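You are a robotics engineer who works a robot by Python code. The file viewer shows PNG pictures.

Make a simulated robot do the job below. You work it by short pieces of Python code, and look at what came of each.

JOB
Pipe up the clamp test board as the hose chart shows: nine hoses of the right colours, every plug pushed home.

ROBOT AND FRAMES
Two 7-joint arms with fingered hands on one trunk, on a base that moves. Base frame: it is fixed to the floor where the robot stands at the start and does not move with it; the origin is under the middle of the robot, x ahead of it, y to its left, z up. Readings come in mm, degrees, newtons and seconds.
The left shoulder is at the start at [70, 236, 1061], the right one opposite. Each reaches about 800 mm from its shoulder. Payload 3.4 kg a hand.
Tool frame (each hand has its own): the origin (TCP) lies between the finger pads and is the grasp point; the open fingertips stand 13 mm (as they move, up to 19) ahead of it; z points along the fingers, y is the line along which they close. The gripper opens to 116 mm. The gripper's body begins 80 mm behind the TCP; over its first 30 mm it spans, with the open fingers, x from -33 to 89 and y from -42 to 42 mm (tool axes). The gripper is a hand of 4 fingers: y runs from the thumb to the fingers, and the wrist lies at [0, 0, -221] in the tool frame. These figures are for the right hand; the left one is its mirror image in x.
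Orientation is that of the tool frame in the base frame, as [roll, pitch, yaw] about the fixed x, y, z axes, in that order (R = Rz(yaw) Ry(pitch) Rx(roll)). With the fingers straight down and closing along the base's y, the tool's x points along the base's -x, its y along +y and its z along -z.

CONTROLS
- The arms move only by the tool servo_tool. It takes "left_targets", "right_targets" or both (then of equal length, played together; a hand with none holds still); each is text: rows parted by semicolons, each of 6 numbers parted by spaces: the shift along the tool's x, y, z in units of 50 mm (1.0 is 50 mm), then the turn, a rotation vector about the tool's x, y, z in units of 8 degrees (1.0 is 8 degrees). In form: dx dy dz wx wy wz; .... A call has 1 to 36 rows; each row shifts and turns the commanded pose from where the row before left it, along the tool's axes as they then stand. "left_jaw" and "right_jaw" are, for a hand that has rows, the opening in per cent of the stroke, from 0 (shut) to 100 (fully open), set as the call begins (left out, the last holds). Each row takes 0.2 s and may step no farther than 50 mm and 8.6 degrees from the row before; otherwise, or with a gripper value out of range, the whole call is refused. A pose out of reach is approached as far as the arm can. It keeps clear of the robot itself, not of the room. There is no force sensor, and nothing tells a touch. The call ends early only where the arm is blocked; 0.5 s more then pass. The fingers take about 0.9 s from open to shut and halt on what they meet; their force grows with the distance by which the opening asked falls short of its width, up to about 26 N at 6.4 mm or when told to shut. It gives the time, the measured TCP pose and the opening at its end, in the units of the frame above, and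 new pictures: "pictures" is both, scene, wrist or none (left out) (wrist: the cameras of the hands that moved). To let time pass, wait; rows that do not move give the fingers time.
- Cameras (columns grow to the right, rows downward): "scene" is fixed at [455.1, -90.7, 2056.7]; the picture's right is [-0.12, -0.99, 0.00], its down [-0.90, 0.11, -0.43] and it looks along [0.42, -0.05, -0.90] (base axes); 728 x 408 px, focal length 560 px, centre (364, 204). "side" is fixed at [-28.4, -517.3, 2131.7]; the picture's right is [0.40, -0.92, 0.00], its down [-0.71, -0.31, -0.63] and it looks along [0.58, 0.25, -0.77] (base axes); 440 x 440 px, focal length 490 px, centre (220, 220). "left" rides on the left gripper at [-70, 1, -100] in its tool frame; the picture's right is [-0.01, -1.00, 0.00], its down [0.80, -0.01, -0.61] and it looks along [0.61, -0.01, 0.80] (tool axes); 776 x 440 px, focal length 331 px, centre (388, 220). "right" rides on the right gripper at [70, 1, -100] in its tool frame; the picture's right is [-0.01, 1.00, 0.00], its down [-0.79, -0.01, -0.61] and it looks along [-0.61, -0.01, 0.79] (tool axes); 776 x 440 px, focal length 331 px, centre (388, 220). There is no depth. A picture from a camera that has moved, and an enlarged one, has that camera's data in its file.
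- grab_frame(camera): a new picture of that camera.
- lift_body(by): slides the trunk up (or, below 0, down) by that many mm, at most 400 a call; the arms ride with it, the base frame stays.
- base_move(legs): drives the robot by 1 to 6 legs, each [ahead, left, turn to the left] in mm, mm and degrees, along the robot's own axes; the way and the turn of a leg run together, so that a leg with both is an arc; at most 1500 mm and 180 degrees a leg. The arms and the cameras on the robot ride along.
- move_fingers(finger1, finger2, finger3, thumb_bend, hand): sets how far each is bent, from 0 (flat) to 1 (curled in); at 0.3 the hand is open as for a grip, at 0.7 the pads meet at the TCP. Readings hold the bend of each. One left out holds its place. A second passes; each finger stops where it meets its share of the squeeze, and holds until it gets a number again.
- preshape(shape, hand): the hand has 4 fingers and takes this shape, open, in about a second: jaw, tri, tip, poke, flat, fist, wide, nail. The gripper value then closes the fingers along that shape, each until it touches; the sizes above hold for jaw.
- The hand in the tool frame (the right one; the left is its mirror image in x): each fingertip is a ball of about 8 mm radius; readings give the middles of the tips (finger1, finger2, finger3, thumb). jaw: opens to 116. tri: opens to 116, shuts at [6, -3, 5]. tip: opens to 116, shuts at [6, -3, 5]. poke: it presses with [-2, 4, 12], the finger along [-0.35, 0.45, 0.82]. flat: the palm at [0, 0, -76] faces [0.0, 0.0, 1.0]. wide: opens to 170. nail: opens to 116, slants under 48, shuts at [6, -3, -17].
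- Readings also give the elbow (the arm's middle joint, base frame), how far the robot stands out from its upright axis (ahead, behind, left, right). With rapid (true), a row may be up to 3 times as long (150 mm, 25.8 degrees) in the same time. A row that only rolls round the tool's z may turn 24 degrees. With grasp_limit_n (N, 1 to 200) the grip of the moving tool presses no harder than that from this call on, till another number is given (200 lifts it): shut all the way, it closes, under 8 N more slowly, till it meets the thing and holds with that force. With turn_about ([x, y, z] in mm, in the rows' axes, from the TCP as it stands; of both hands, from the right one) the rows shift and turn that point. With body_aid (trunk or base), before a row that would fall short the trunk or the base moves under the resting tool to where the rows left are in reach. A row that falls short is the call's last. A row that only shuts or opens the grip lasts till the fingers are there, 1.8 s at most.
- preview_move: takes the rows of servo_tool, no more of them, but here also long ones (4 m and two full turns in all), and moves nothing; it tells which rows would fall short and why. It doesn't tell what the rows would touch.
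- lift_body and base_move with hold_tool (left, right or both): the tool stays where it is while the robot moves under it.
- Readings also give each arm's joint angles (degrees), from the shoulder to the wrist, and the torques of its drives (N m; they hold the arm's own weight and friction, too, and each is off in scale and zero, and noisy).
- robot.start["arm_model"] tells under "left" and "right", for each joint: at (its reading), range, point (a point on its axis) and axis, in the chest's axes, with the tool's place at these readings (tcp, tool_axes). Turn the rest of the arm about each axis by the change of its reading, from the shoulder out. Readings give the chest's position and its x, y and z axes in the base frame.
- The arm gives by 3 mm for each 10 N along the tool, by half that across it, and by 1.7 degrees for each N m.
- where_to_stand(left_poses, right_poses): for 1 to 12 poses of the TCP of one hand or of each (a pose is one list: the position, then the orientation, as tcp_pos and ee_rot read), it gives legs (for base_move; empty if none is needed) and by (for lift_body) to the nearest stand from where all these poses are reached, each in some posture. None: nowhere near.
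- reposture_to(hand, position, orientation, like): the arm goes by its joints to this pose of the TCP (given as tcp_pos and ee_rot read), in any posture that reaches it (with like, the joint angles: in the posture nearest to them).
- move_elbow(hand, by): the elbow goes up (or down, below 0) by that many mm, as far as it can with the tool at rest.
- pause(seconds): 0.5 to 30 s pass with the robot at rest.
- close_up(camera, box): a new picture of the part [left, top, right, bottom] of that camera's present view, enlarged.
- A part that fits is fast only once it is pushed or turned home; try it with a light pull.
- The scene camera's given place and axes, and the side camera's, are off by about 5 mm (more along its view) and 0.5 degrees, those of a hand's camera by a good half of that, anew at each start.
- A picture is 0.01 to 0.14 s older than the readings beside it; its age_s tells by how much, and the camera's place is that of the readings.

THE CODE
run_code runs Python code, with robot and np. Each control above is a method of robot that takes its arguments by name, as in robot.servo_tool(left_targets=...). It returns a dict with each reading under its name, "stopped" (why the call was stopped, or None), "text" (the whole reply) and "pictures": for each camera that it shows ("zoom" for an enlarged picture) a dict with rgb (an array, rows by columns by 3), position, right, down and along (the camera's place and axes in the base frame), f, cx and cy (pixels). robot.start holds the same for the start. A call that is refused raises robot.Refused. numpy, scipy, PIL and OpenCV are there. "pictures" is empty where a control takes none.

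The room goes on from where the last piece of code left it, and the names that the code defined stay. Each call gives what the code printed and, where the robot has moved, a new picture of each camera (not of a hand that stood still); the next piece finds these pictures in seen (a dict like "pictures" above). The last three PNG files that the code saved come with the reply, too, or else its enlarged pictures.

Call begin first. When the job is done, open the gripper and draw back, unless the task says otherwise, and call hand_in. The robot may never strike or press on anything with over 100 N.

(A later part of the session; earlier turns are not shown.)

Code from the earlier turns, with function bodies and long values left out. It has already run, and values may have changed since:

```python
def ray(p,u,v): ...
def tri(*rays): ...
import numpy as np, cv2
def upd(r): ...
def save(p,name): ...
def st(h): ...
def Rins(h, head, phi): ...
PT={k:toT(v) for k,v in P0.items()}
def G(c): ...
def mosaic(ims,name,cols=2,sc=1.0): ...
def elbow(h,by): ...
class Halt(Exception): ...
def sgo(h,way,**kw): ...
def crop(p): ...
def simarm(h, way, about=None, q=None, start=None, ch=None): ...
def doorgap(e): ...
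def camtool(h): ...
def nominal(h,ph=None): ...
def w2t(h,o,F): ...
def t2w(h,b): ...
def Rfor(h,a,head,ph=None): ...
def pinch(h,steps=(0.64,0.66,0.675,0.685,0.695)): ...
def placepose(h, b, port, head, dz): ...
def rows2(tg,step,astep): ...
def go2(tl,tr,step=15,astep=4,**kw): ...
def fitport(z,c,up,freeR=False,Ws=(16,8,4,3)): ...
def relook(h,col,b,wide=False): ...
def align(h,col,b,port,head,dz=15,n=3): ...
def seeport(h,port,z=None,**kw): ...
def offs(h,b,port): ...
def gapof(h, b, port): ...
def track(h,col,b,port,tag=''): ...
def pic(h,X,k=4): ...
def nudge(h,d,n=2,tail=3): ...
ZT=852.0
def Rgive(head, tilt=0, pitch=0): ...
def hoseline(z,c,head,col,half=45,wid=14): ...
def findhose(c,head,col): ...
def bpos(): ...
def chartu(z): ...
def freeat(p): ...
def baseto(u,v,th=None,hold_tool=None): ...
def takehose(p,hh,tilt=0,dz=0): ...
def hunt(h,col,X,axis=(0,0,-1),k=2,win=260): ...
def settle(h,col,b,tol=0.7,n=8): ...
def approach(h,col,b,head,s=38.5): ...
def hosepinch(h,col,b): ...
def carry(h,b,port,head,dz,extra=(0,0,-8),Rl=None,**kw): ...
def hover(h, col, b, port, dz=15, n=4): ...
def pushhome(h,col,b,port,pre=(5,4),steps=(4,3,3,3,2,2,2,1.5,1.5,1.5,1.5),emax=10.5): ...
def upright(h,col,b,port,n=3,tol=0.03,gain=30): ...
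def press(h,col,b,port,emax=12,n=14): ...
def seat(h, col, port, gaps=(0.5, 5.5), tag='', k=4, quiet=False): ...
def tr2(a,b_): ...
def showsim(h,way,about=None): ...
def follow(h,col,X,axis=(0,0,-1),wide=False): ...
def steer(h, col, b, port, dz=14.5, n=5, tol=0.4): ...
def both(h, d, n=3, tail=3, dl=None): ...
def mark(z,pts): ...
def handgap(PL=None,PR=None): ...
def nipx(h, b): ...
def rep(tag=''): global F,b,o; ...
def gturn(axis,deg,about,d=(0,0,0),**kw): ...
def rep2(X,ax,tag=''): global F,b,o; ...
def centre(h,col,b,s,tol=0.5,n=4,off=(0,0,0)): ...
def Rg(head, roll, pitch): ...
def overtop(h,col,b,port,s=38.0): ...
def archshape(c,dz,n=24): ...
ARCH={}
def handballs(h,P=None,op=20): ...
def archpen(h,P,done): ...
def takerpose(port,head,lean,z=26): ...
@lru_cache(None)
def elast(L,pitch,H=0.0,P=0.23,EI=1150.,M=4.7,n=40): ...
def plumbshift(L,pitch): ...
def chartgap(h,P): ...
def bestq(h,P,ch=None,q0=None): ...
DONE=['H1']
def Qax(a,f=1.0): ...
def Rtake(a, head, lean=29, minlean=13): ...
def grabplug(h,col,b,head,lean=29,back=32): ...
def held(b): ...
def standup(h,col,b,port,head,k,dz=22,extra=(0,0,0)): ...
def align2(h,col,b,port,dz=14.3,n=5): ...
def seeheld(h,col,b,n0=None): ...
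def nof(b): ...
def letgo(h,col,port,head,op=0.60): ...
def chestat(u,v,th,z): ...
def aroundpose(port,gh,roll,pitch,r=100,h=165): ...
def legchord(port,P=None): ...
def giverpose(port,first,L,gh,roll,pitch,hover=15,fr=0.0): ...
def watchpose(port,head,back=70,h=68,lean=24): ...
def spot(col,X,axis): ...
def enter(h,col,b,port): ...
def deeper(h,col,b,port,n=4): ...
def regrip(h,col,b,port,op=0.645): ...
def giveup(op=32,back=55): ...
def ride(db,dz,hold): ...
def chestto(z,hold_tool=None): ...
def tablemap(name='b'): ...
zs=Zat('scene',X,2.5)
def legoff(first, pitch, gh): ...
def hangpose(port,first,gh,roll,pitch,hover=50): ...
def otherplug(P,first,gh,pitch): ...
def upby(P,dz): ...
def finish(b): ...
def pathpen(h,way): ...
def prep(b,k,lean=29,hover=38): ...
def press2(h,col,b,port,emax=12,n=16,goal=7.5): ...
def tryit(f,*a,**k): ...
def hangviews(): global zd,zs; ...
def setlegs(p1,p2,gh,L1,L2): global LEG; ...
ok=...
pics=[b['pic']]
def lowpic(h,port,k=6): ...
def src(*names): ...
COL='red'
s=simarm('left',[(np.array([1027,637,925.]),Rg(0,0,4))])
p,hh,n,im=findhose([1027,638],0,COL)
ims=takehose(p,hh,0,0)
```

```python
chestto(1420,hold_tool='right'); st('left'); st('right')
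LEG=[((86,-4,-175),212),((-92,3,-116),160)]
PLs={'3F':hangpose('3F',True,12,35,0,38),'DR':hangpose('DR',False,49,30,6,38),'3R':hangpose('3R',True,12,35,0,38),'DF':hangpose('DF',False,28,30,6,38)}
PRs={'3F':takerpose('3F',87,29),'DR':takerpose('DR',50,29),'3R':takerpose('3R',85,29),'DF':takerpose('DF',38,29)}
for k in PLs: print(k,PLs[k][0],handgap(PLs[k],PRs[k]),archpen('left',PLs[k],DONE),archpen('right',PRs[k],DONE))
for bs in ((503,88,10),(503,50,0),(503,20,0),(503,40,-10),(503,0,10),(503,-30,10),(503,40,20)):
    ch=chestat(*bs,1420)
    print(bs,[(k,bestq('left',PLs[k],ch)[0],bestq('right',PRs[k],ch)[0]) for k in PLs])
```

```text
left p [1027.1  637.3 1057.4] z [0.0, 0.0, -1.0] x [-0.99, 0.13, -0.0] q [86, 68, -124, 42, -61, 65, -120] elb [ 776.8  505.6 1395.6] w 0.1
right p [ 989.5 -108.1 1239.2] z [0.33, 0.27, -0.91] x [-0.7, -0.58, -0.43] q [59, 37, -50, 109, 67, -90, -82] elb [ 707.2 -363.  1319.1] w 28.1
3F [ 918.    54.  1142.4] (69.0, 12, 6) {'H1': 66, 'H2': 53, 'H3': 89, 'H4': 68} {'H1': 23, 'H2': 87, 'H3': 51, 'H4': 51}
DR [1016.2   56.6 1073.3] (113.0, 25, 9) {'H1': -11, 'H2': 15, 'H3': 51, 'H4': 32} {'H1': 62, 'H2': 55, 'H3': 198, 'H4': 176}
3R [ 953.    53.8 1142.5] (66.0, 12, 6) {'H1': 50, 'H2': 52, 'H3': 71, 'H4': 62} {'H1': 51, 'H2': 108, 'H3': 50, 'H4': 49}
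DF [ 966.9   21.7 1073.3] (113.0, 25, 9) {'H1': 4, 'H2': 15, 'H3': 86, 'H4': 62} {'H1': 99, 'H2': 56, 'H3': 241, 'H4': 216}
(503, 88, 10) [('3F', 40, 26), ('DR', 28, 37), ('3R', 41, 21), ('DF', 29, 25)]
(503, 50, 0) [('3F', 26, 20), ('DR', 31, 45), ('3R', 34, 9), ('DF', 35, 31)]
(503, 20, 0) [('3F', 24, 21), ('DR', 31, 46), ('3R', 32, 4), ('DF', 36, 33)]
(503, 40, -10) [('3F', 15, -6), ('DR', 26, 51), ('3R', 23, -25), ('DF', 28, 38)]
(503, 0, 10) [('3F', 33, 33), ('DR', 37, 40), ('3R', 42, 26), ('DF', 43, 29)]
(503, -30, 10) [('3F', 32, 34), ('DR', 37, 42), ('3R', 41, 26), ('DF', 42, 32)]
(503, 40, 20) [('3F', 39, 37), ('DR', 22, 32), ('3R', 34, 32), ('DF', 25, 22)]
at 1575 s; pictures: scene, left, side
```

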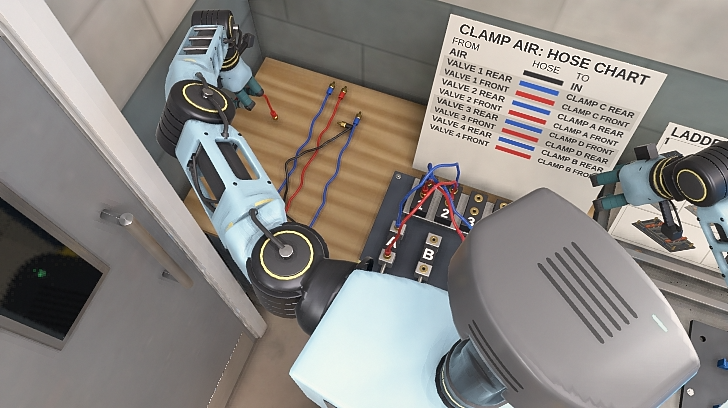

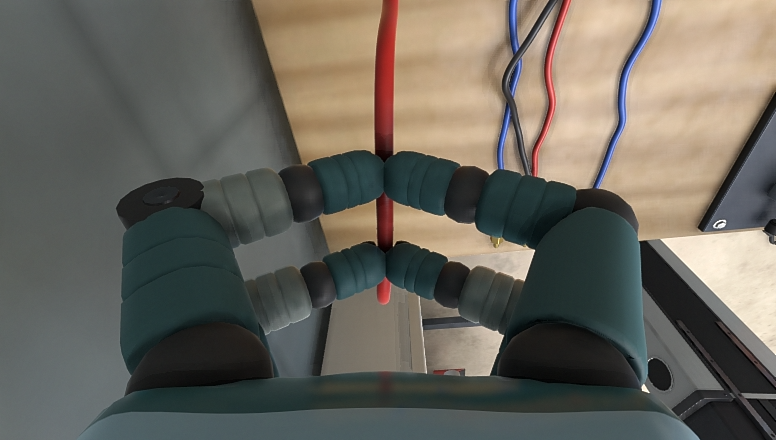

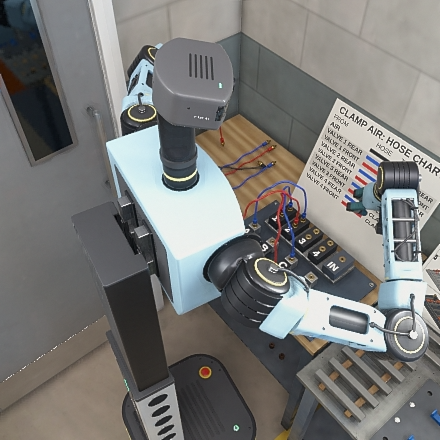

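```python
sgo('left',[([1027,637,1120],Rg(hh,0,0))],step=15)
baseto(503,10,None,hold_tool='both'); 
sgo('left',[([1020,520,1180],Rg(0,8,0))],step=15)
baseto(503,10,10,hold_tool='both')
sgo('left',[([1010,410,1200],Rg(0,15,0))],step=15); upd(robot.pause(seconds=1.5)); st('left'); st('right')
hangviews()
```

```text
base [504.   19.1] -10.3 chest z 1422.2
base [502.5   9.6] 10.2 chest z 1420.9
  err left [-2.7  0.2 -1.8] 0.1
left p [1008.4  410.1 1198.9] z [-0.0, -0.26, -0.97] x [-1.0, 0.0, 0.0] q [101, 46, -110, 64, -63, 81, -87] elb [ 700.9  464.5 1450.6] w 0.1
right p [ 989.  -109.6 1240.4] z [0.33, 0.27, -0.9] x [-0.69, -0.58, -0.43] q [46, 63, -38, 129, 71, -87, -65] elb [ 769.6 -424.8 1341.8] w 28.1
at 1594 s; pictures: scene, left, side, a.png
```

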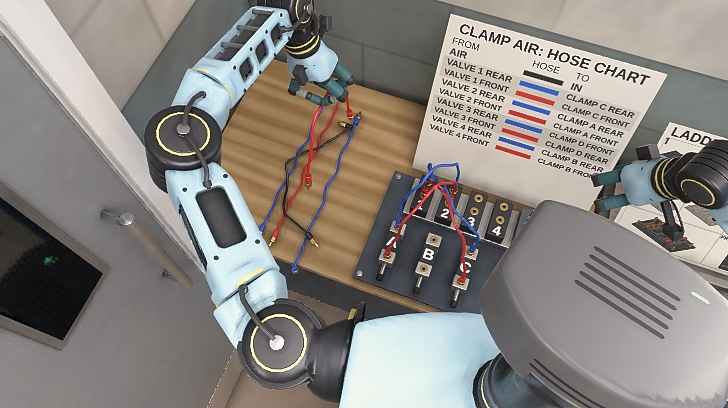

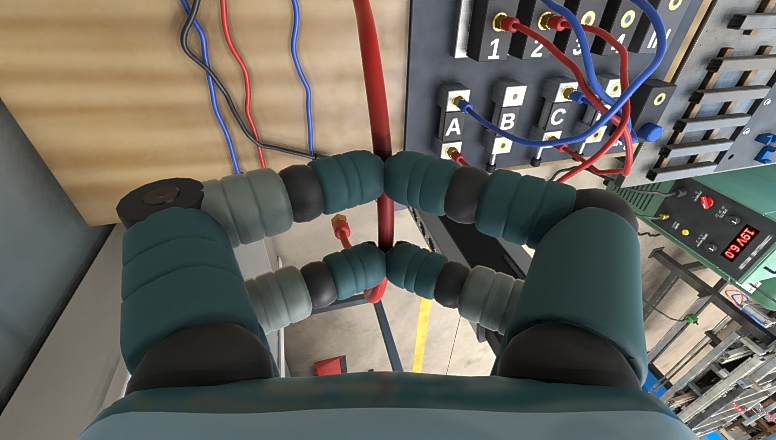

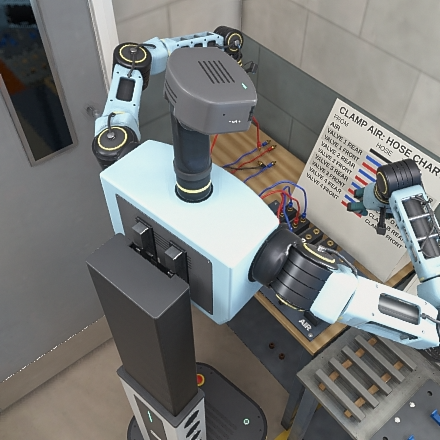

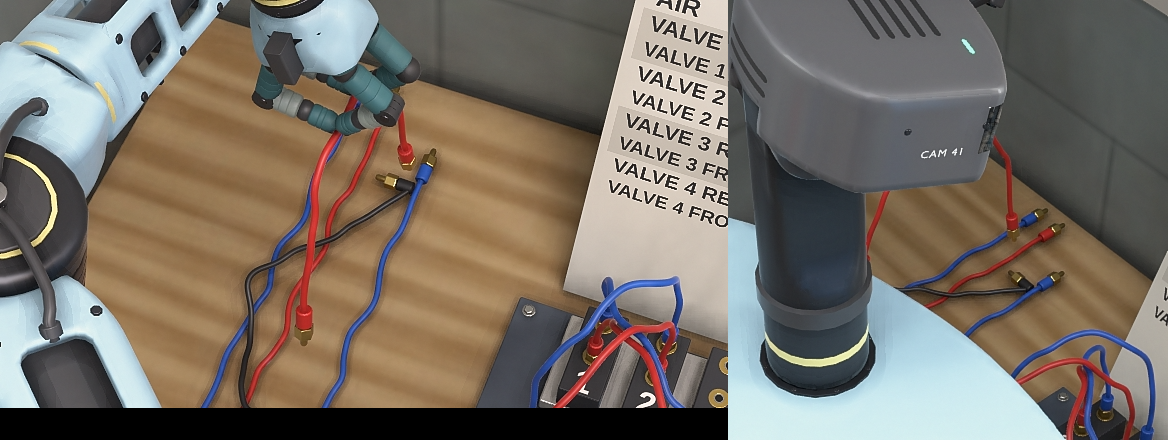

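```python
zl=G('left')
setlegs(tr2((405,147),(1012,215)), tri(ray(zs,304,308),ray(zl,345,234)),0,212,160)
PORT='3F';HEAD=87;GH=12;T='right';COL='red'
for gh in (0,12,25):
    PL=hangpose(PORT,True,gh,35,0,38);PR=takerpose(PORT,HEAD,29,60)
    op=otherplug(PL,True,gh,0)
    print(gh,PL[0],'other',op,'hg',handgap(PL,PR),archpen('left',PL,DONE),{k:int(np.linalg.norm(ARCH[k]-op,axis=1).min()) for k in DONE})
for hd_ in (75,80,87,92):
    PR=takerpose(PORT,hd_,29);W=watchpose(PORT,hd_);print(hd_,archpen('right',PR,DONE),chartgap('right',PR),bestq('right',PR)[:2],'| watch',archpen('right',W,DONE),chartgap('right',W),bestq('right',W)[0])
print(list(ARCH), [ARCH[k][:,2].max().round() for k in ARCH])
```

```text
[[78.0, -1.0, -181.0], [-91.0, 3.0, -125.0]] [0. 0.] [0.5 0.5]
0 [ 923.1   73.8 1148.1] other [ 803.8   83.9 1005.9] hg (69.0, 12, 6) {'H1': 63, 'H2': 57, 'H3': 71, 'H4': 58} {'H1': 134, 'H2': 66, 'H3': 195, 'H4': 156}
12 [ 926.5   52.6 1148.1] other [ 807.7   37.7 1005.9] hg (52.0, 12, 6) {'H1': 66, 'H2': 57, 'H3': 88, 'H4': 71} {'H1': 130, 'H2': 66, 'H3': 230, 'H4': 198}
25 [ 935.1   31.  1148.1] other [ 822.7  -10.3 1005.9] hg (34.0, 12, 6) {'H1': 70, 'H2': 60, 'H3': 107, 'H4': 88} {'H1': 134, 'H2': 88, 'H3': 265, 'H4': 240}
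75 {'H1': 9, 'H2': 73, 'H3': 56, 'H4': 47} 58 (46, [43, 24, -73, 69, 65, -45, -117]) | watch {'H1': 42, 'H2': 84, 'H3': 125, 'H4': 117} 90 55
80 {'H1': 17, 'H2': 78, 'H3': 54, 'H4': 49} 52 (45, [45, 23, -74, 66, 71, -46, -126]) | watch {'H1': 50, 'H2': 93, 'H3': 123, 'H4': 118} 79 52
87 {'H1': 23, 'H2': 87, 'H3': 51, 'H4': 51} 45 (33, [47, 21, -75, 61, 79, -48, -139]) | watch {'H1': 60, 'H2': 105, 'H3': 120, 'H4': 120} 64 40
92 {'H1': 24, 'H2': 93, 'H3': 50, 'H4': 51} 40 (24, [48, 19, -74, 56, 82, -50, -147]) | watch {'H1': 67, 'H2': 114, 'H3': 118, 'H4': 120} 54 31
['H1', 'H2', 'H3', 'H4', 'H6', 'H5', 'H7', 'H8', 'H9'] [np.float64(1088.0), np.float64(1080.0), np.float64(1095.0), np.float64(1088.0), np.float64(1098.0), np.float64(1077.0), np.float64(1090.0), np.float64(1083.0), np.float64(1100.0)]
at 1594 s; pictures: none, as the robot has not moved
```

```python
HEAD=85
PL=hangpose(PORT,True,GH,35,0,50)
way=[([960,380,1335],Rg(0,25,0)),upby(PL,185)]
showsim('left',way); print(chartgap('left',upby(PL,185)))
sgo('left',way,step=18,astep=4); upd(robot.pause(seconds=1.0))
sgo('left',[upby(PL,40)],step=10); st('left')
W=watchpose(PORT,HEAD)
way=[(np.array([1000,-90,1130]),Rins('right',70,24)),W]
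showsim('right',way); print(pathpen('right',way), handgap(PR=W))
```

```text
left q [117, 35, -102, 107, -54, 55, -23] margin 21 err 0 elb [ 721.  424. 1526.] wr [ 900.  177. 1526.] | every row is in reach
287
left p [ 925.4   52.4 1200.7] z [0.12, -0.56, -0.82] x [-0.98, -0.21, 0.0] q [107, 33, -115, 111, -69, 37, -23] elb [ 745.2  421.  1475.3] w 0.1
right q [39, 33, -59, 80, 65, -63, -131] margin 17 err 0 elb [ 797. -308. 1242.] wr [1010.  -99. 1178.] | every row is in reach
[158, 57] (102.0, 12, 6)
at 1607 s; pictures: scene, left, side
```

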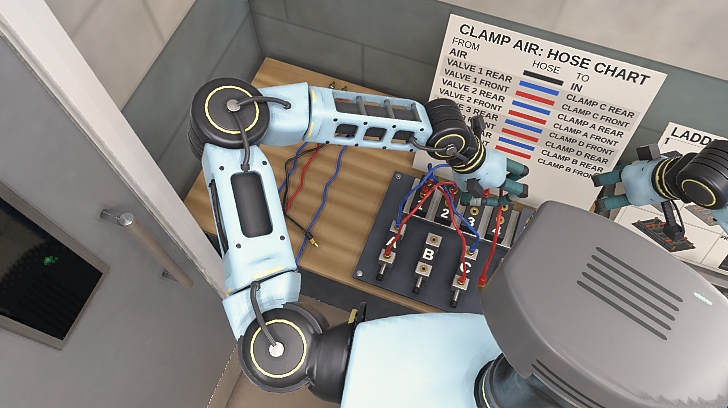

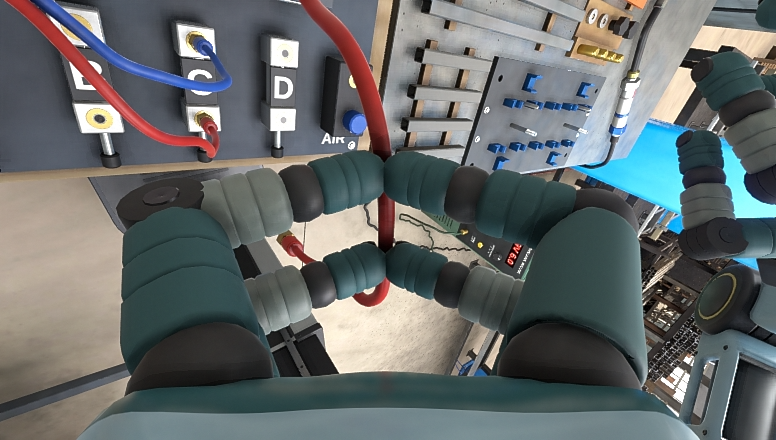

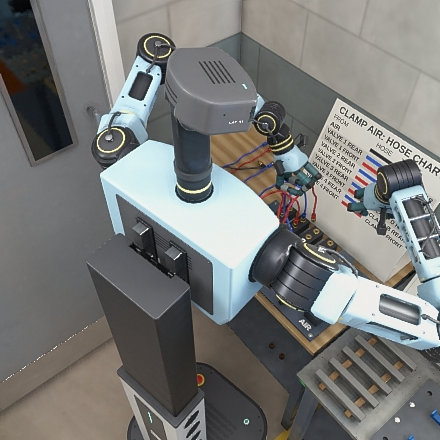

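```python
sgo('right',way,step=18,astep=4); st('right')
sgo('left',[PL],step=8); upd(robot.pause(seconds=1.0))
b=spot(COL,PT[PORT]+[0,0,50],legoff(True,0,GH)[1]); print(b['txt']); mosaic([b['pic'],pic(T,PT[PORT]+[0,0,50],2)],'a')
```

```text
right p [1019.    -9.1  975.5] z [0.04, 0.41, -0.91] x [-0.08, -0.91, -0.41] q [38, 34, -58, 82, 65, -62, -131] elb [ 794.4 -311.9 1241.1] w 28.1
  settled amp 0.1 after 1 s 13.6 n -64.0 y 5.2 phi 24.3 yaw -9.6 fit 152/216 sc 0.76
  plug at [-2.1 -5.4 53.7] [0.165, -0.015, -0.986] tilt 9.5
s 13.6 n -64.0 y 5.2 phi 24.3 yaw -9.6 fit 152/216 sc 0.76
at 1626 s; pictures: scene, right, left, side, a.png
```

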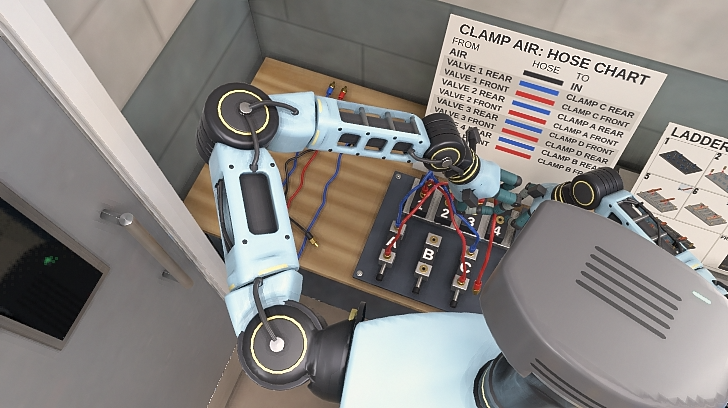

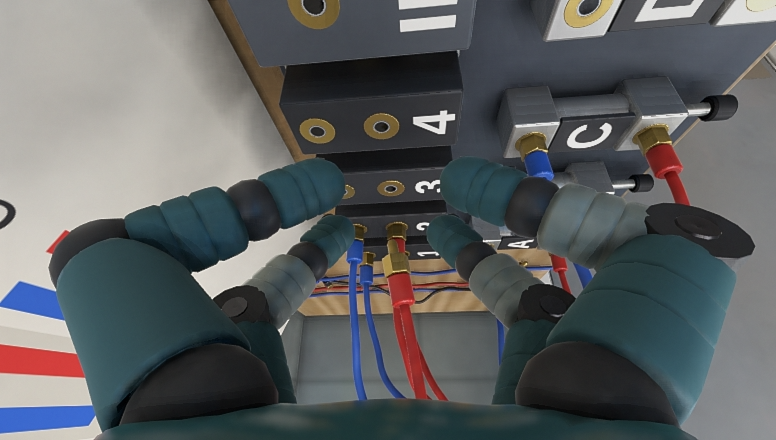

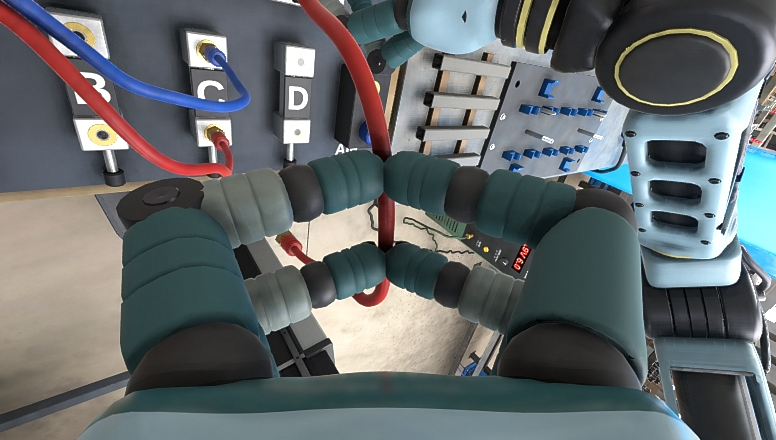

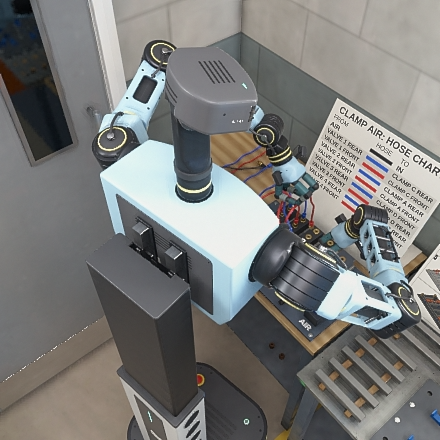

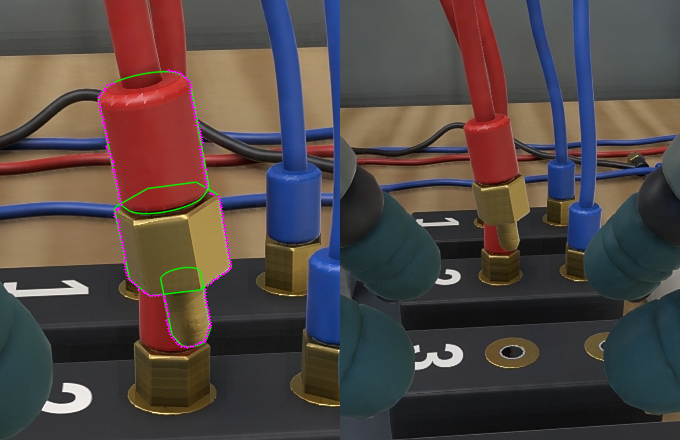

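```python
def doprep(k=1.8,lean=29,hover=38):
    global b,ok,pics
    try:
        b,ok,pics=prep(b,k,lean=lean,hover=hover); print('ok',ok); mosaic(pics,'a',4)
    except Halt as e:
        ok=False; print('HALT',e); mosaic([pic(T,PT[PORT]+[0,0,35],3),pic(T,PT[PORT]+[0,0,35],1.5)],'a')
def dofinish():
    global b,ok,pics
    try:
        b,ok,pics=finish(b); print('ok',ok); mosaic(pics,'a',4)
    except Halt as e:
        ok=False; print('HALT',e); mosaic([pic(T,PT[PORT]+[0,0,25],3),pic(T,PT[PORT]+[0,0,35],1.5)],'a')
doprep(1.8)
```

```text
settled amp 0.6 after 0 s 31.0 n -70.0 y 7.3 phi 23.6 yaw -9.8 fit 149/195 sc 0.74
  now at [-0.6  0.9 37. ] [0.169, -0.003, -0.986]
  handgap (38.0, 12, 6) arches {'H1': 10, 'H2': 70, 'H3': 52, 'H4': 51}
  settled amp 0.6 after 0 s 20.0 n -32.4 y -1.0 phi 30.7 yaw 0.3 fit 165/240 sc 0.63
  centred s 22.5 n 0.6 y -0.2 phi 29.6 yaw 0.4 fit 217/275 sc 0.60
tips [[-19.0, 11.3, 4.2], [-19.1, -12.9, 5.4]]
  pinched s 22.4 n 1.2 y 0.2 phi 28.5 yaw -0.5 fit 158/247
  shift [18.5  0.3  5.2] handgap (40.0, 12, 6) arches {'H1': 21, 'H2': 82, 'H3': 51, 'H4': 49}
  stood s 21.8 n 2.6 y 0.2 phi 27.8 yaw -0.9 fit 192/257 [0.007, 0.012, -1.0]
   s 21.8 n 2.5 y 0.2 phi 27.9 yaw -0.9 fit 194/260 | tip [ 0.9 -0.4 11.6] axis [0.007, 0.01] 120
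   s 21.7 n 2.5 y 0.3 phi 28.7 yaw -1.1 fit 193/253 | tip [-0.  -1.3  5.1] axis [0.01, -0.004] 107
   s 21.5 n 2.7 y 0.3 phi 28.3 yaw -1.4 fit 191/256 | tip [ 0.1 -0.4  3.4] axis [0.014, 0.004] 107
ok True
at 1644 s; pictures: scene, right, left, side, a.png
```

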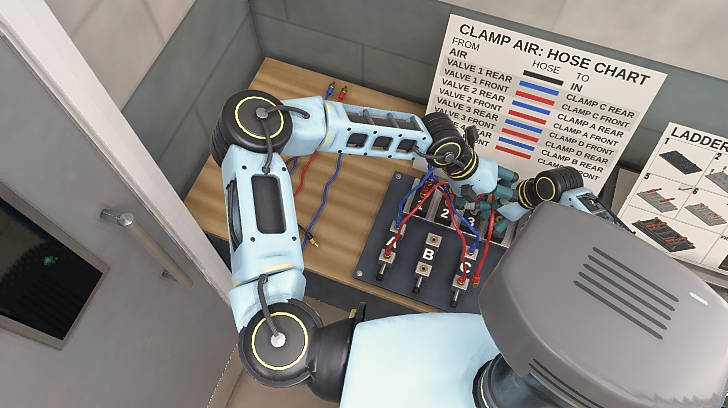

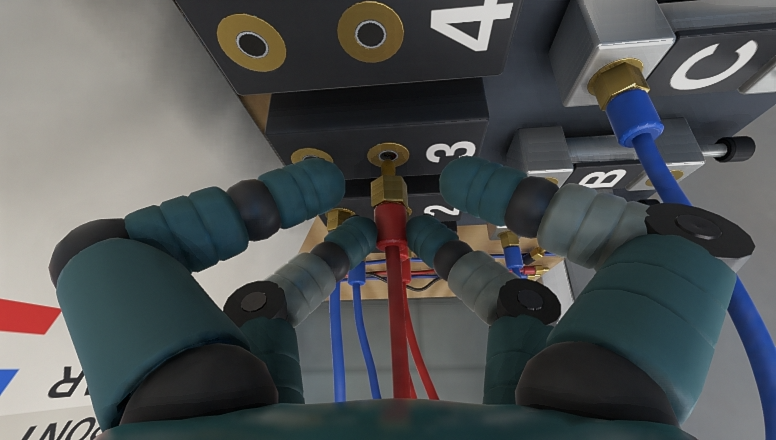

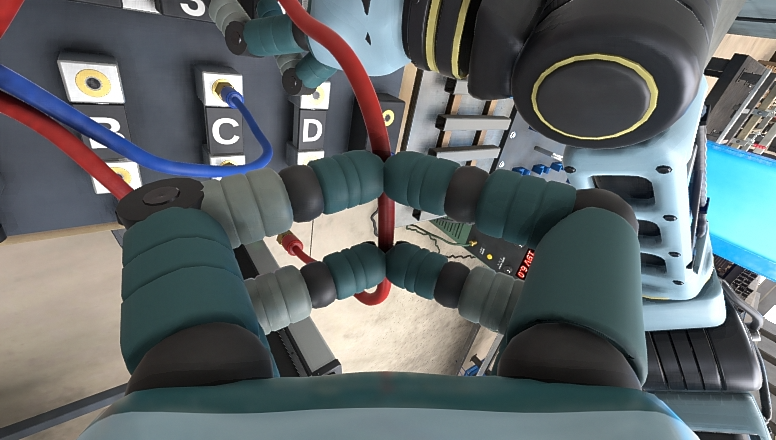

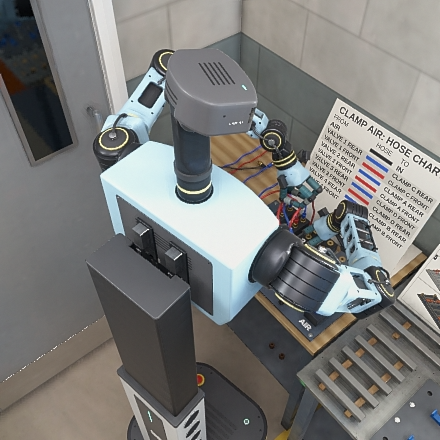

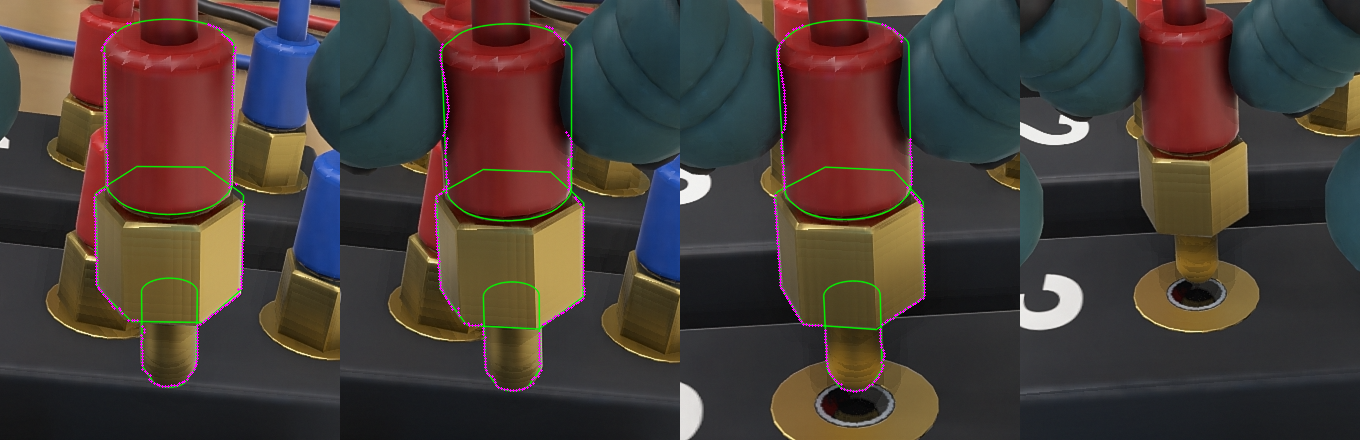

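```python
dofinish()
```

```text
in s 22.5 n -0.3 y 0.7 fit 196/269 gap 8.7 lat 0.9 [0.0, -0.134] 106 e [-0.1  0.3 -0.4] [[13.7, 3.7], [-11.4, 4.0]]
 in s 22.8 n 1.9 y 0.3 fit 170/262 gap 9.2 lat 0.5 [-0.001, 0.05] 99 e [-0.1 -1.1  0.5] [[11.8, 6.7], [-11.7, 5.5]]
 in s 22.6 n 1.7 y 0.5 fit 174/257 gap 8.2 lat 0.4 [0.007, 0.002] 98 e [-1.   0.5  2.4] [[11.8, 6.7], [-11.1, 6.0]]
 in s 19.9 n 1.8 y 1.4 fit 195/283 gap 5.8 lat 1.2 [0.019, -0.076] 92 e [ 0.8  0.9 -1. ] [[13.0, 4.7], [-10.8, 4.5]]
 deeper s 20.3 n 0.8 y -0.8 fit 189/261 gap 5.4 lat 0.5 [-0.049, -0.048] 90 e [0.  1.4 1.5] [[11.9, 6.0], [-13.6, 6.4]]
 deeper s 20.1 n 0.3 y -0.4 fit 176/265 gap 5.1 lat 1.1 [-0.019, -0.034] 89 e [1.5 0.1 4. ] [[11.9, 6.0], [-13.0, 5.4]]
 deeper s 18.6 n 1.3 y -0.2 fit 197/261 gap 4.8 lat 1.4 [-0.004, -0.016] 88 e [0.4 0.7 3. ] [[11.9, 6.0], [-13.0, 5.4]]
 over s 32.5 n 4.8 y 0.3 fit 214/274 gap 5.4 lat 3.2 [0.008, 0.036] 84 e [-0.   0.   0.4] [[9.8, 4.6], [-10.2, 4.3]]
-3.0 s 32.0 n 4.8 y 0.6 fit 219/277 gap 5.4 lat 3.7 [0.003, 0.03] 84 e [ 0.2 -0.1  4.2] [[9.8, 4.6], [-10.2, 4.3]]
-3.0 s 32.9 n 4.9 y 0.5 fit 214/275 gap 5.2 lat 0.7 [0.012, 0.097] 83 e [-0.8  0.5  5.7] [[9.8, 4.6], [-10.2, 4.3]]
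-2.0 s 34.0 n 0.6 y 0.3 fit 216/271 gap 1.7 lat 0.7 [-0.011, -0.047] 82 e [-0.4  0.6  5. ] [[9.0, 5.0], [-10.2, 4.3]]
-2.0 s 34.1 n 0.7 y -0.0 fit 212/268 gap -0.0 lat 1.0 [-0.01, -0.034] 82 e [-0.5  0.4  5.6] [[9.0, 5.0], [-10.2, 4.3]]
-2.0 s 33.6 n 1.3 y -0.1 fit 189/271 gap -0.1 lat 1.8 [-0.003, -0.02] 82 e [-1.1  0.1  8.4] [[9.0, 5.0], [-10.2, 4.3]]
ok True
at 1666 s; pictures: scene, left, side, a.png
```

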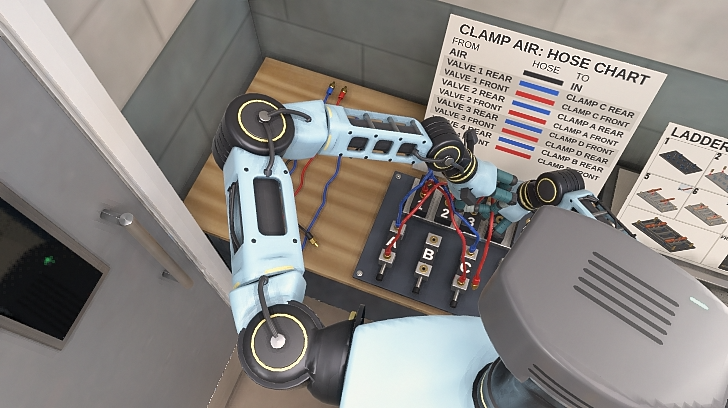

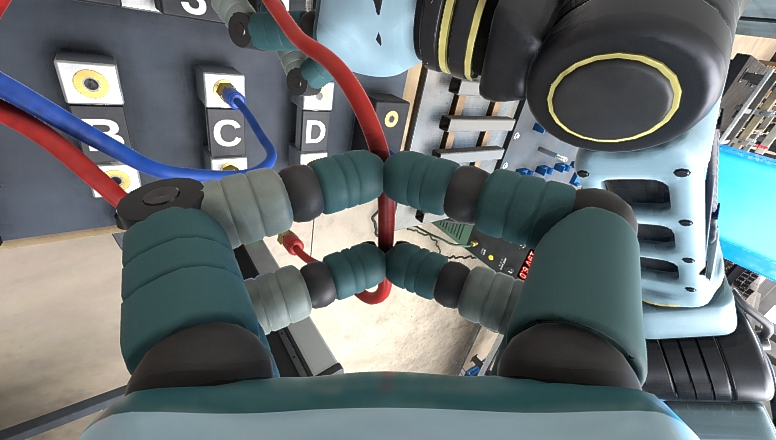

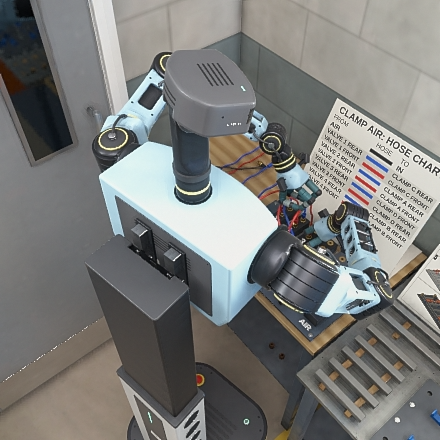

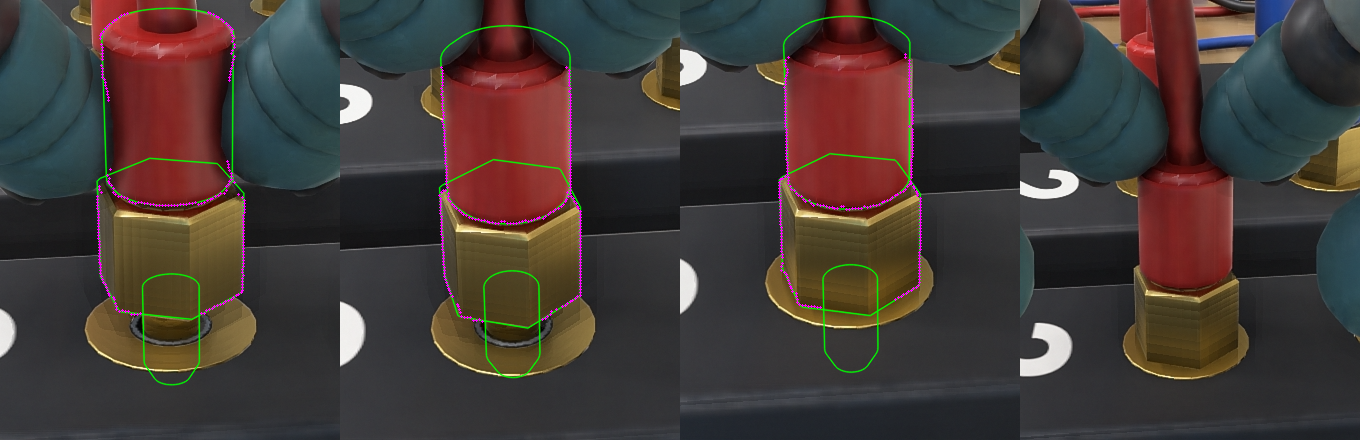

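```python
b=letgo(T,COL,PORT,HEAD); save(b['pic'],'a')
sgo('right',[watchpose(PORT,80,85,80)],step=12)
for gh in (20,30,40,49):
    for roll in (10,20,30):
        for pitch in (4,14):
            PL=hangpose('DR',False,gh,roll,pitch,36)
            print(gh,roll,pitch,PL[0],'arch',list(archpen('left',PL,DONE).values()),'chord %.0f'%legchord('3F',PL),'hg',[handgap(PL,takerpose('DR',h_,29,60))[0] for h_ in (30,50,70)],'chart',chartgap('left',PL),bestq('left',PL)[0])
for h_ in (20,30,40,50,60,70): PR=takerpose('DR',h_,29);print(h_,archpen('right',PR,DONE),bestq('right',PR)[:2],archpen('right',watchpose('DR',h_),DONE))
```

```text
free s 35.7 n 4.0 y 1.0 fit 225/293 gap 0.5 lat 2.1 [0.016, 0.024] 81 e [-0.4  0.6 -0.8] [[22.3, 5.2], [-23.1, 4.9]]
20 10 4 [1044.3    9.9 1076.1] arch [43, 79, 74, 87] chord 165 hg [109.0, 104.0, 95.0] chart 102 16
20 10 14 [1036.8    7.5 1088.4] arch [45, 77, 86, 95] chord 178 hg [98.0, 93.0, 84.0] chart 129 20
20 20 4 [1045.     8.  1076.7] arch [36, 74, 66, 79] chord 165 hg [109.0, 104.0, 95.0] chart 106 23
20 20 14 [1037.4    5.5 1088.9] arch [37, 72, 77, 87] chord 178 hg [99.0, 93.0, 84.0] chart 131 26
20 30 4 [1045.6    6.2 1077.6] arch [32, 71, 61, 73] chord 165 hg [109.0, 104.0, 96.0] chart 108 31
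20 30 14 [1037.8    3.7 1089.8] arch [31, 69, 71, 80] chord 178 hg [99.0, 93.0, 85.0] chart 133 34
30 10 4 [1036.5   28.7 1076.1] arch [29, 62, 61, 69] chord 156 hg [110.0, 107.0, 100.0] chart 112 21
30 10 14 [1029.6   25.  1088.4] arch [36, 63, 75, 80] chord 171 hg [96.0, 97.0, 89.0] chart 132 23
30 20 4 [1037.5   26.9 1076.7] arch [20, 55, 54, 60] chord 156 hg [110.0, 107.0, 100.0] chart 119 29
30 20 14 [1030.5   23.2 1088.9] arch [26, 56, 67, 71] chord 171 hg [99.0, 97.0, 89.0] chart 137 29
30 30 4 [1038.4   25.2 1077.6] arch [14, 52, 49, 53] chord 156 hg [110.0, 107.0, 101.0] chart 124 35
30 30 14 [1031.2   21.4 1089.8] arch [18, 52, 61, 63] chord 171 hg [100.0, 97.0, 90.0] chart 140 36
40 10 4 [1025.6   45.8 1076.1] arch [14, 46, 54, 54] chord 151 hg [109.0, 109.0, 104.0] chart 118 26
40 10 14 [1019.4   41.  1088.4] arch [29, 51, 72, 69] chord 166 hg [93.0, 98.0, 93.0] chart 136 25
40 20 4 [1026.9   44.3 1076.7] arch [5, 39, 49, 45] chord 151 hg [109.0, 109.0, 104.0] chart 126 33
40 20 14 [1020.6   39.4 1088.9] arch [18, 43, 64, 60] chord 166 hg [94.0, 99.0, 93.0] chart 144 31
40 30 4 [1028.1   42.8 1077.6] arch [-2, 35, 46, 39] chord 151 hg [109.0, 109.0, 104.0] chart 133 40
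40 30 14 [1021.7   37.8 1089.8] arch [8, 37, 58, 52] chord 166 hg [96.0, 99.0, 93.0] chart 149 37
49 10 4 [1013.4   59.4 1076.1] arch [9, 31, 56, 46] chord 149 hg [107.0, 110.0, 107.0] chart 126 29
49 10 14 [1008.    53.7 1088.4] arch [23, 43, 74, 64] chord 165 hg [90.0, 96.0, 97.0] chart 142 27
49 20 4 [1014.9   58.1 1076.7] arch [0, 22, 52, 38] chord 149 hg [107.0, 110.0, 107.0] chart 135 37
49 20 14 [1009.4   52.3 1088.9] arch [17, 33, 68, 55] chord 165 hg [88.0, 99.0, 96.0] chart 151 33
49 30 4 [1016.3   56.8 1077.6] arch [-9, 16, 51, 33] chord 149 hg [107.0, 110.0, 107.0] chart 144 41
49 30 14 [1010.7   50.9 1089.8] arch [7, 24, 62, 47] chord 165 hg [88.0, 100.0, 96.0] chart 159 32
20 {'H1': 41, 'H2': 30, 'H3': 187, 'H4': 162} (38, [11, 36, -62, 105, 2, -61, -32]) {'H1': 103, 'H2': 63, 'H3': 241, 'H4': 219}
30 {'H1': 50, 'H2': 43, 'H3': 191, 'H4': 169} (38, [8, 37, -56, 106, 8, -56, -48]) {'H1': 114, 'H2': 79, 'H3': 258, 'H4': 233}
40 {'H1': 57, 'H2': 48, 'H3': 195, 'H4': 173} (38, [14, 43, -63, 105, 16, -49, -55]) {'H1': 122, 'H2': 95, 'H3': 263, 'H4': 240}
50 {'H1': 62, 'H2': 55, 'H3': 198, 'H4': 176} (40, [12, 43, -57, 104, 26, -46, -74]) {'H1': 128, 'H2': 110, 'H3': 267, 'H4': 245}
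60 {'H1': 66, 'H2': 63, 'H3': 196, 'H4': 179} (42, [16, 45, -60, 101, 37, -43, -89]) {'H1': 134, 'H2': 124, 'H3': 265, 'H4': 248}
70 {'H1': 69, 'H2': 73, 'H3': 193, 'H4': 176} (45, [22, 47, -65, 98, 50, -41, -104]) {'H1': 139, 'H2': 135, 'H3': 260, 'H4': 245}
at 1674 s; pictures: scene, right, side, a.png
```

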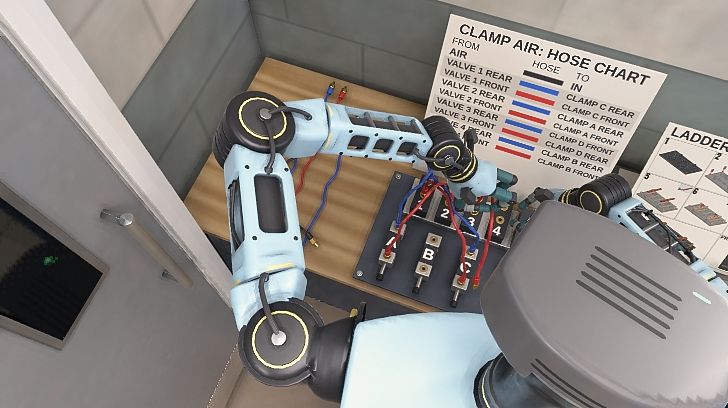

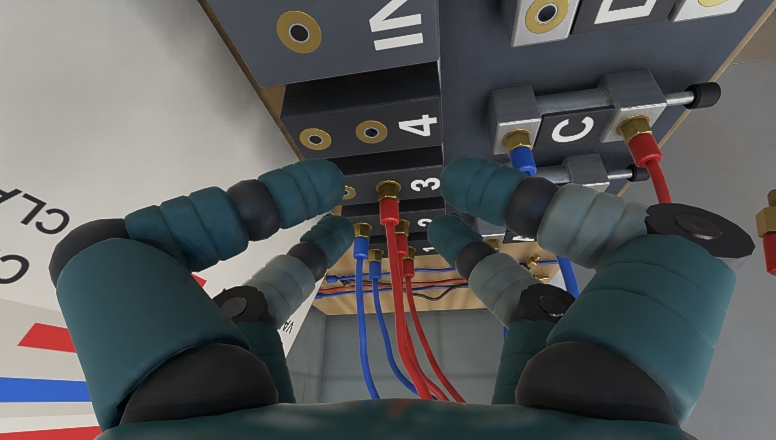

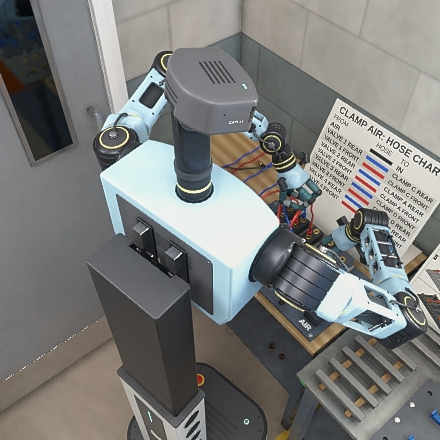

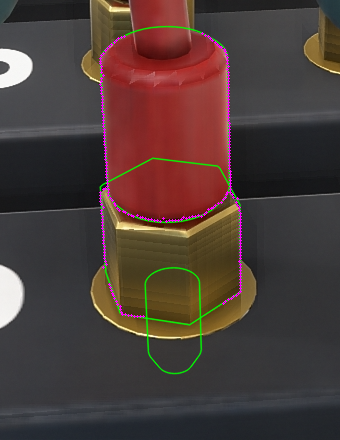

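```python
PORT='DR';HEAD=50;GH=38
PL=hangpose(PORT,False,GH,15,14,50)
P1=hangpose('DF',False,26,22,8,90)
print(P1[0],legchord('3F',P1),archpen('left',P1,DONE),PL[0],legchord('3F',PL),archpen('left',PL,DONE))
W0=watchpose(PORT,HEAD,120,115);W=watchpose(PORT,HEAD)
way=[(np.array([985,-90,1020]),Rins('right',70,24)),W0]
showsim('right',way);print(pathpen('right',way));showsim('left',[P1,PL]);print(pathpen('left',[P1,PL]),handgap(P1,W0),handgap(PL,W0),handgap(PL,W))
print(W0[0], otherplug(P1,True,26,8))
```

```text
[ 965.2   18.3 1135.7] 220.03471792781312 {'H1': 67, 'H2': 72, 'H3': 109, 'H4': 98} [1022.2   37.1 1102.6] 180.91532240058947 {'H1': 37, 'H2': 57, 'H3': 74, 'H4': 75}
right q [2, 75, -52, 135, 30, -49, -62] margin 9 err 0 elb [ 681. -461. 1329.] wr [ 786. -201. 1209.] | every row is in reach
[70, 124]
left q [108, -6, -133, 81, -83, 41, 22] margin 14 err 0 elb [ 799.  252. 1486.] wr [ 946.   50. 1310.] | every row is in reach
[32, 37] (140.0, 15, 9) (165.0, 9, 9) (145.0, 9, 9)
[ 843.5 -131.9 1006.7] [860.  -24.8 984.7]
at 1674 s; pictures: scene, side
```

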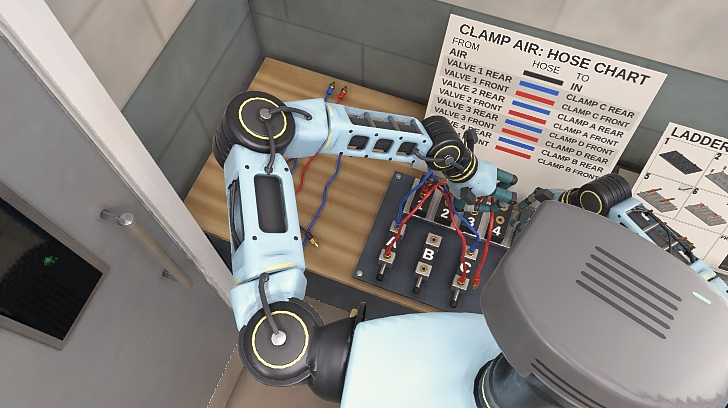

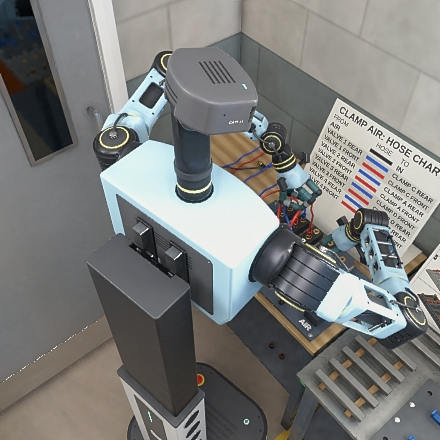

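```python
P1=hangpose('DF',False,26,22,8,58);P1=(P1[0]+[18,6,0],P1[1])
print('now',legchord('3F'),P1[0],legchord('3F',P1),pathpen('left',[P1,PL]))
W0=watchpose(PORT,HEAD,95,85)
way=[(np.array([985,-90,1010]),Rins('right',70,24)),W0]
showsim('right',way)
if legchord('3F',P1)<195:
    sgo('right',way[:1],step=15,astep=4)
    sgo('left',[P1,PL],step=8,astep=2.5); upd(robot.pause(seconds=0.5))
    sgo('right',[W0,W],step=15,astep=4); st('left'); st('right')
    b=spot(COL,PT[PORT]+[0,0,50],legoff(False,14,GH)[1]); print(b['txt']); mosaic([b['pic'],pic(T,PT[PORT]+[0,0,50],2)],'a')
```

```text
now 198.1799773916908 [ 983.2   24.3 1103.7] 184.7370319327404 [28, 32]
right q [4, 65, -53, 128, 29, -51, -67] margin 16 err 0 elb [ 682. -440. 1287.] wr [ 802. -182. 1179.] | every row is in reach
left p [1023.1   37.2 1102.8] z [0.34, -0.07, -0.94] x [-0.77, -0.6, -0.24] q [106, -4, -130, 82, -87, 43, 23] elb [ 797.7  260.9 1481. ] w 0.1
right p [875.7 -96.  960.2] z [0.26, 0.32, -0.91] x [-0.59, -0.7, -0.41] q [6, 59, -54, 122, 28, -52, -69] elb [ 684.2 -422.4 1263.1] w 28.1
  settled amp 0.6 after 0 s 1.1 n -70.5 y -5.2 phi 37.4 yaw 1.5 fit 189/215 sc 0.78
  plug at [ 2.8 -6.8 51.3] [-0.168, -0.157, -0.973] tilt 13.3
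s 1.1 n -70.5 y -5.2 phi 37.4 yaw 1.5 fit 189/215 sc 0.78
at 1686 s; pictures: scene, right, left, side, a.png
```

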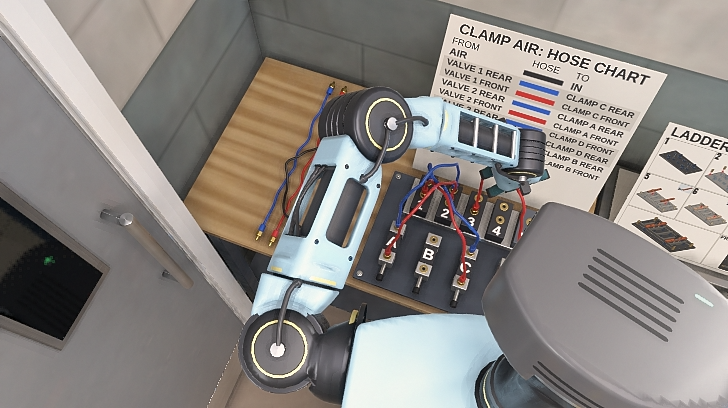

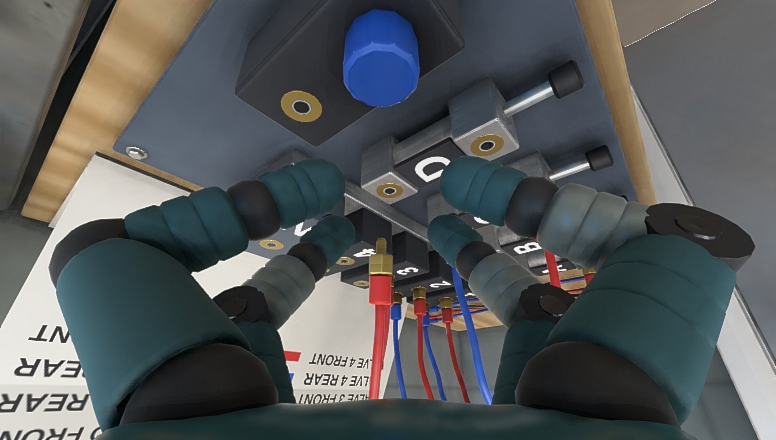

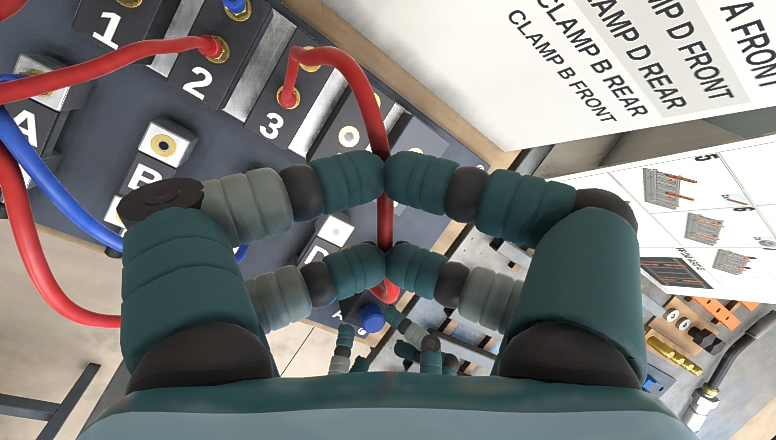

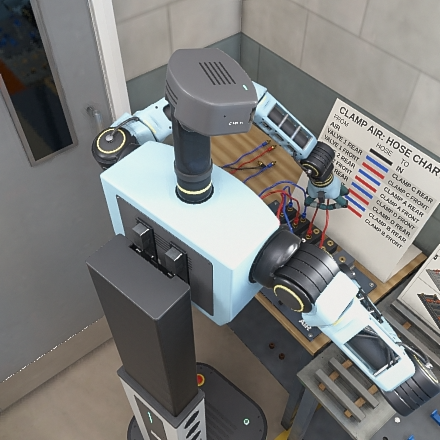

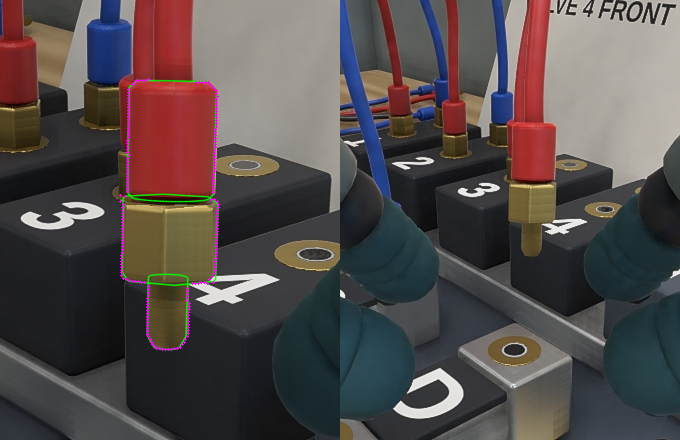

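```python
doprep(1.7)
```

```text
settled amp 0.7 after 1 s 17.3 n -76.2 y -0.7 phi 35.1 yaw 1.5 fit 172/201 sc 0.83
  now at [ 1.  -1.2 37.1] [-0.143, -0.128, -0.981]
  handgap (63.0, 9, 6) arches {'H1': 58, 'H2': 54, 'H3': 193, 'H4': 171}
  settled amp 0.5 after 0 s 14.2 n -31.3 y -0.3 phi 28.9 yaw 0.5 fit 215/245 sc 0.82
  centred s 22.5 n 1.5 y 0.5 phi 31.6 yaw -0.1 fit 190/286 sc 0.79
tips [[-19.5, 12.7, 5.1], [-18.3, -12.5, 5.3]]
  pinched s 22.8 n 0.0 y 0.6 phi 32.5 yaw 0.0 fit 190/269
  shift [-17.8 -17.1   6.9] handgap (80.0, 17, 9) arches {'H1': 63, 'H2': 58, 'H3': 197, 'H4': 175}
  stood s 22.4 n 1.2 y 0.5 phi 31.6 yaw 0.6 fit 185/263 [-0.0, 0.014, -1.0]
   s 22.5 n 1.2 y 0.5 phi 31.7 yaw 0.6 fit 196/262 | tip [-1.  -0.8 10.4] axis [-0.002, 0.012] 120
   s 22.7 n 0.4 y 0.5 phi 32.7 yaw 0.4 fit 203/266 | tip [-0.3  0.3  4.8] axis [-0.011, -0.004] 107
ok True
at 1716 s; pictures: scene, right, left, side, a.png
```

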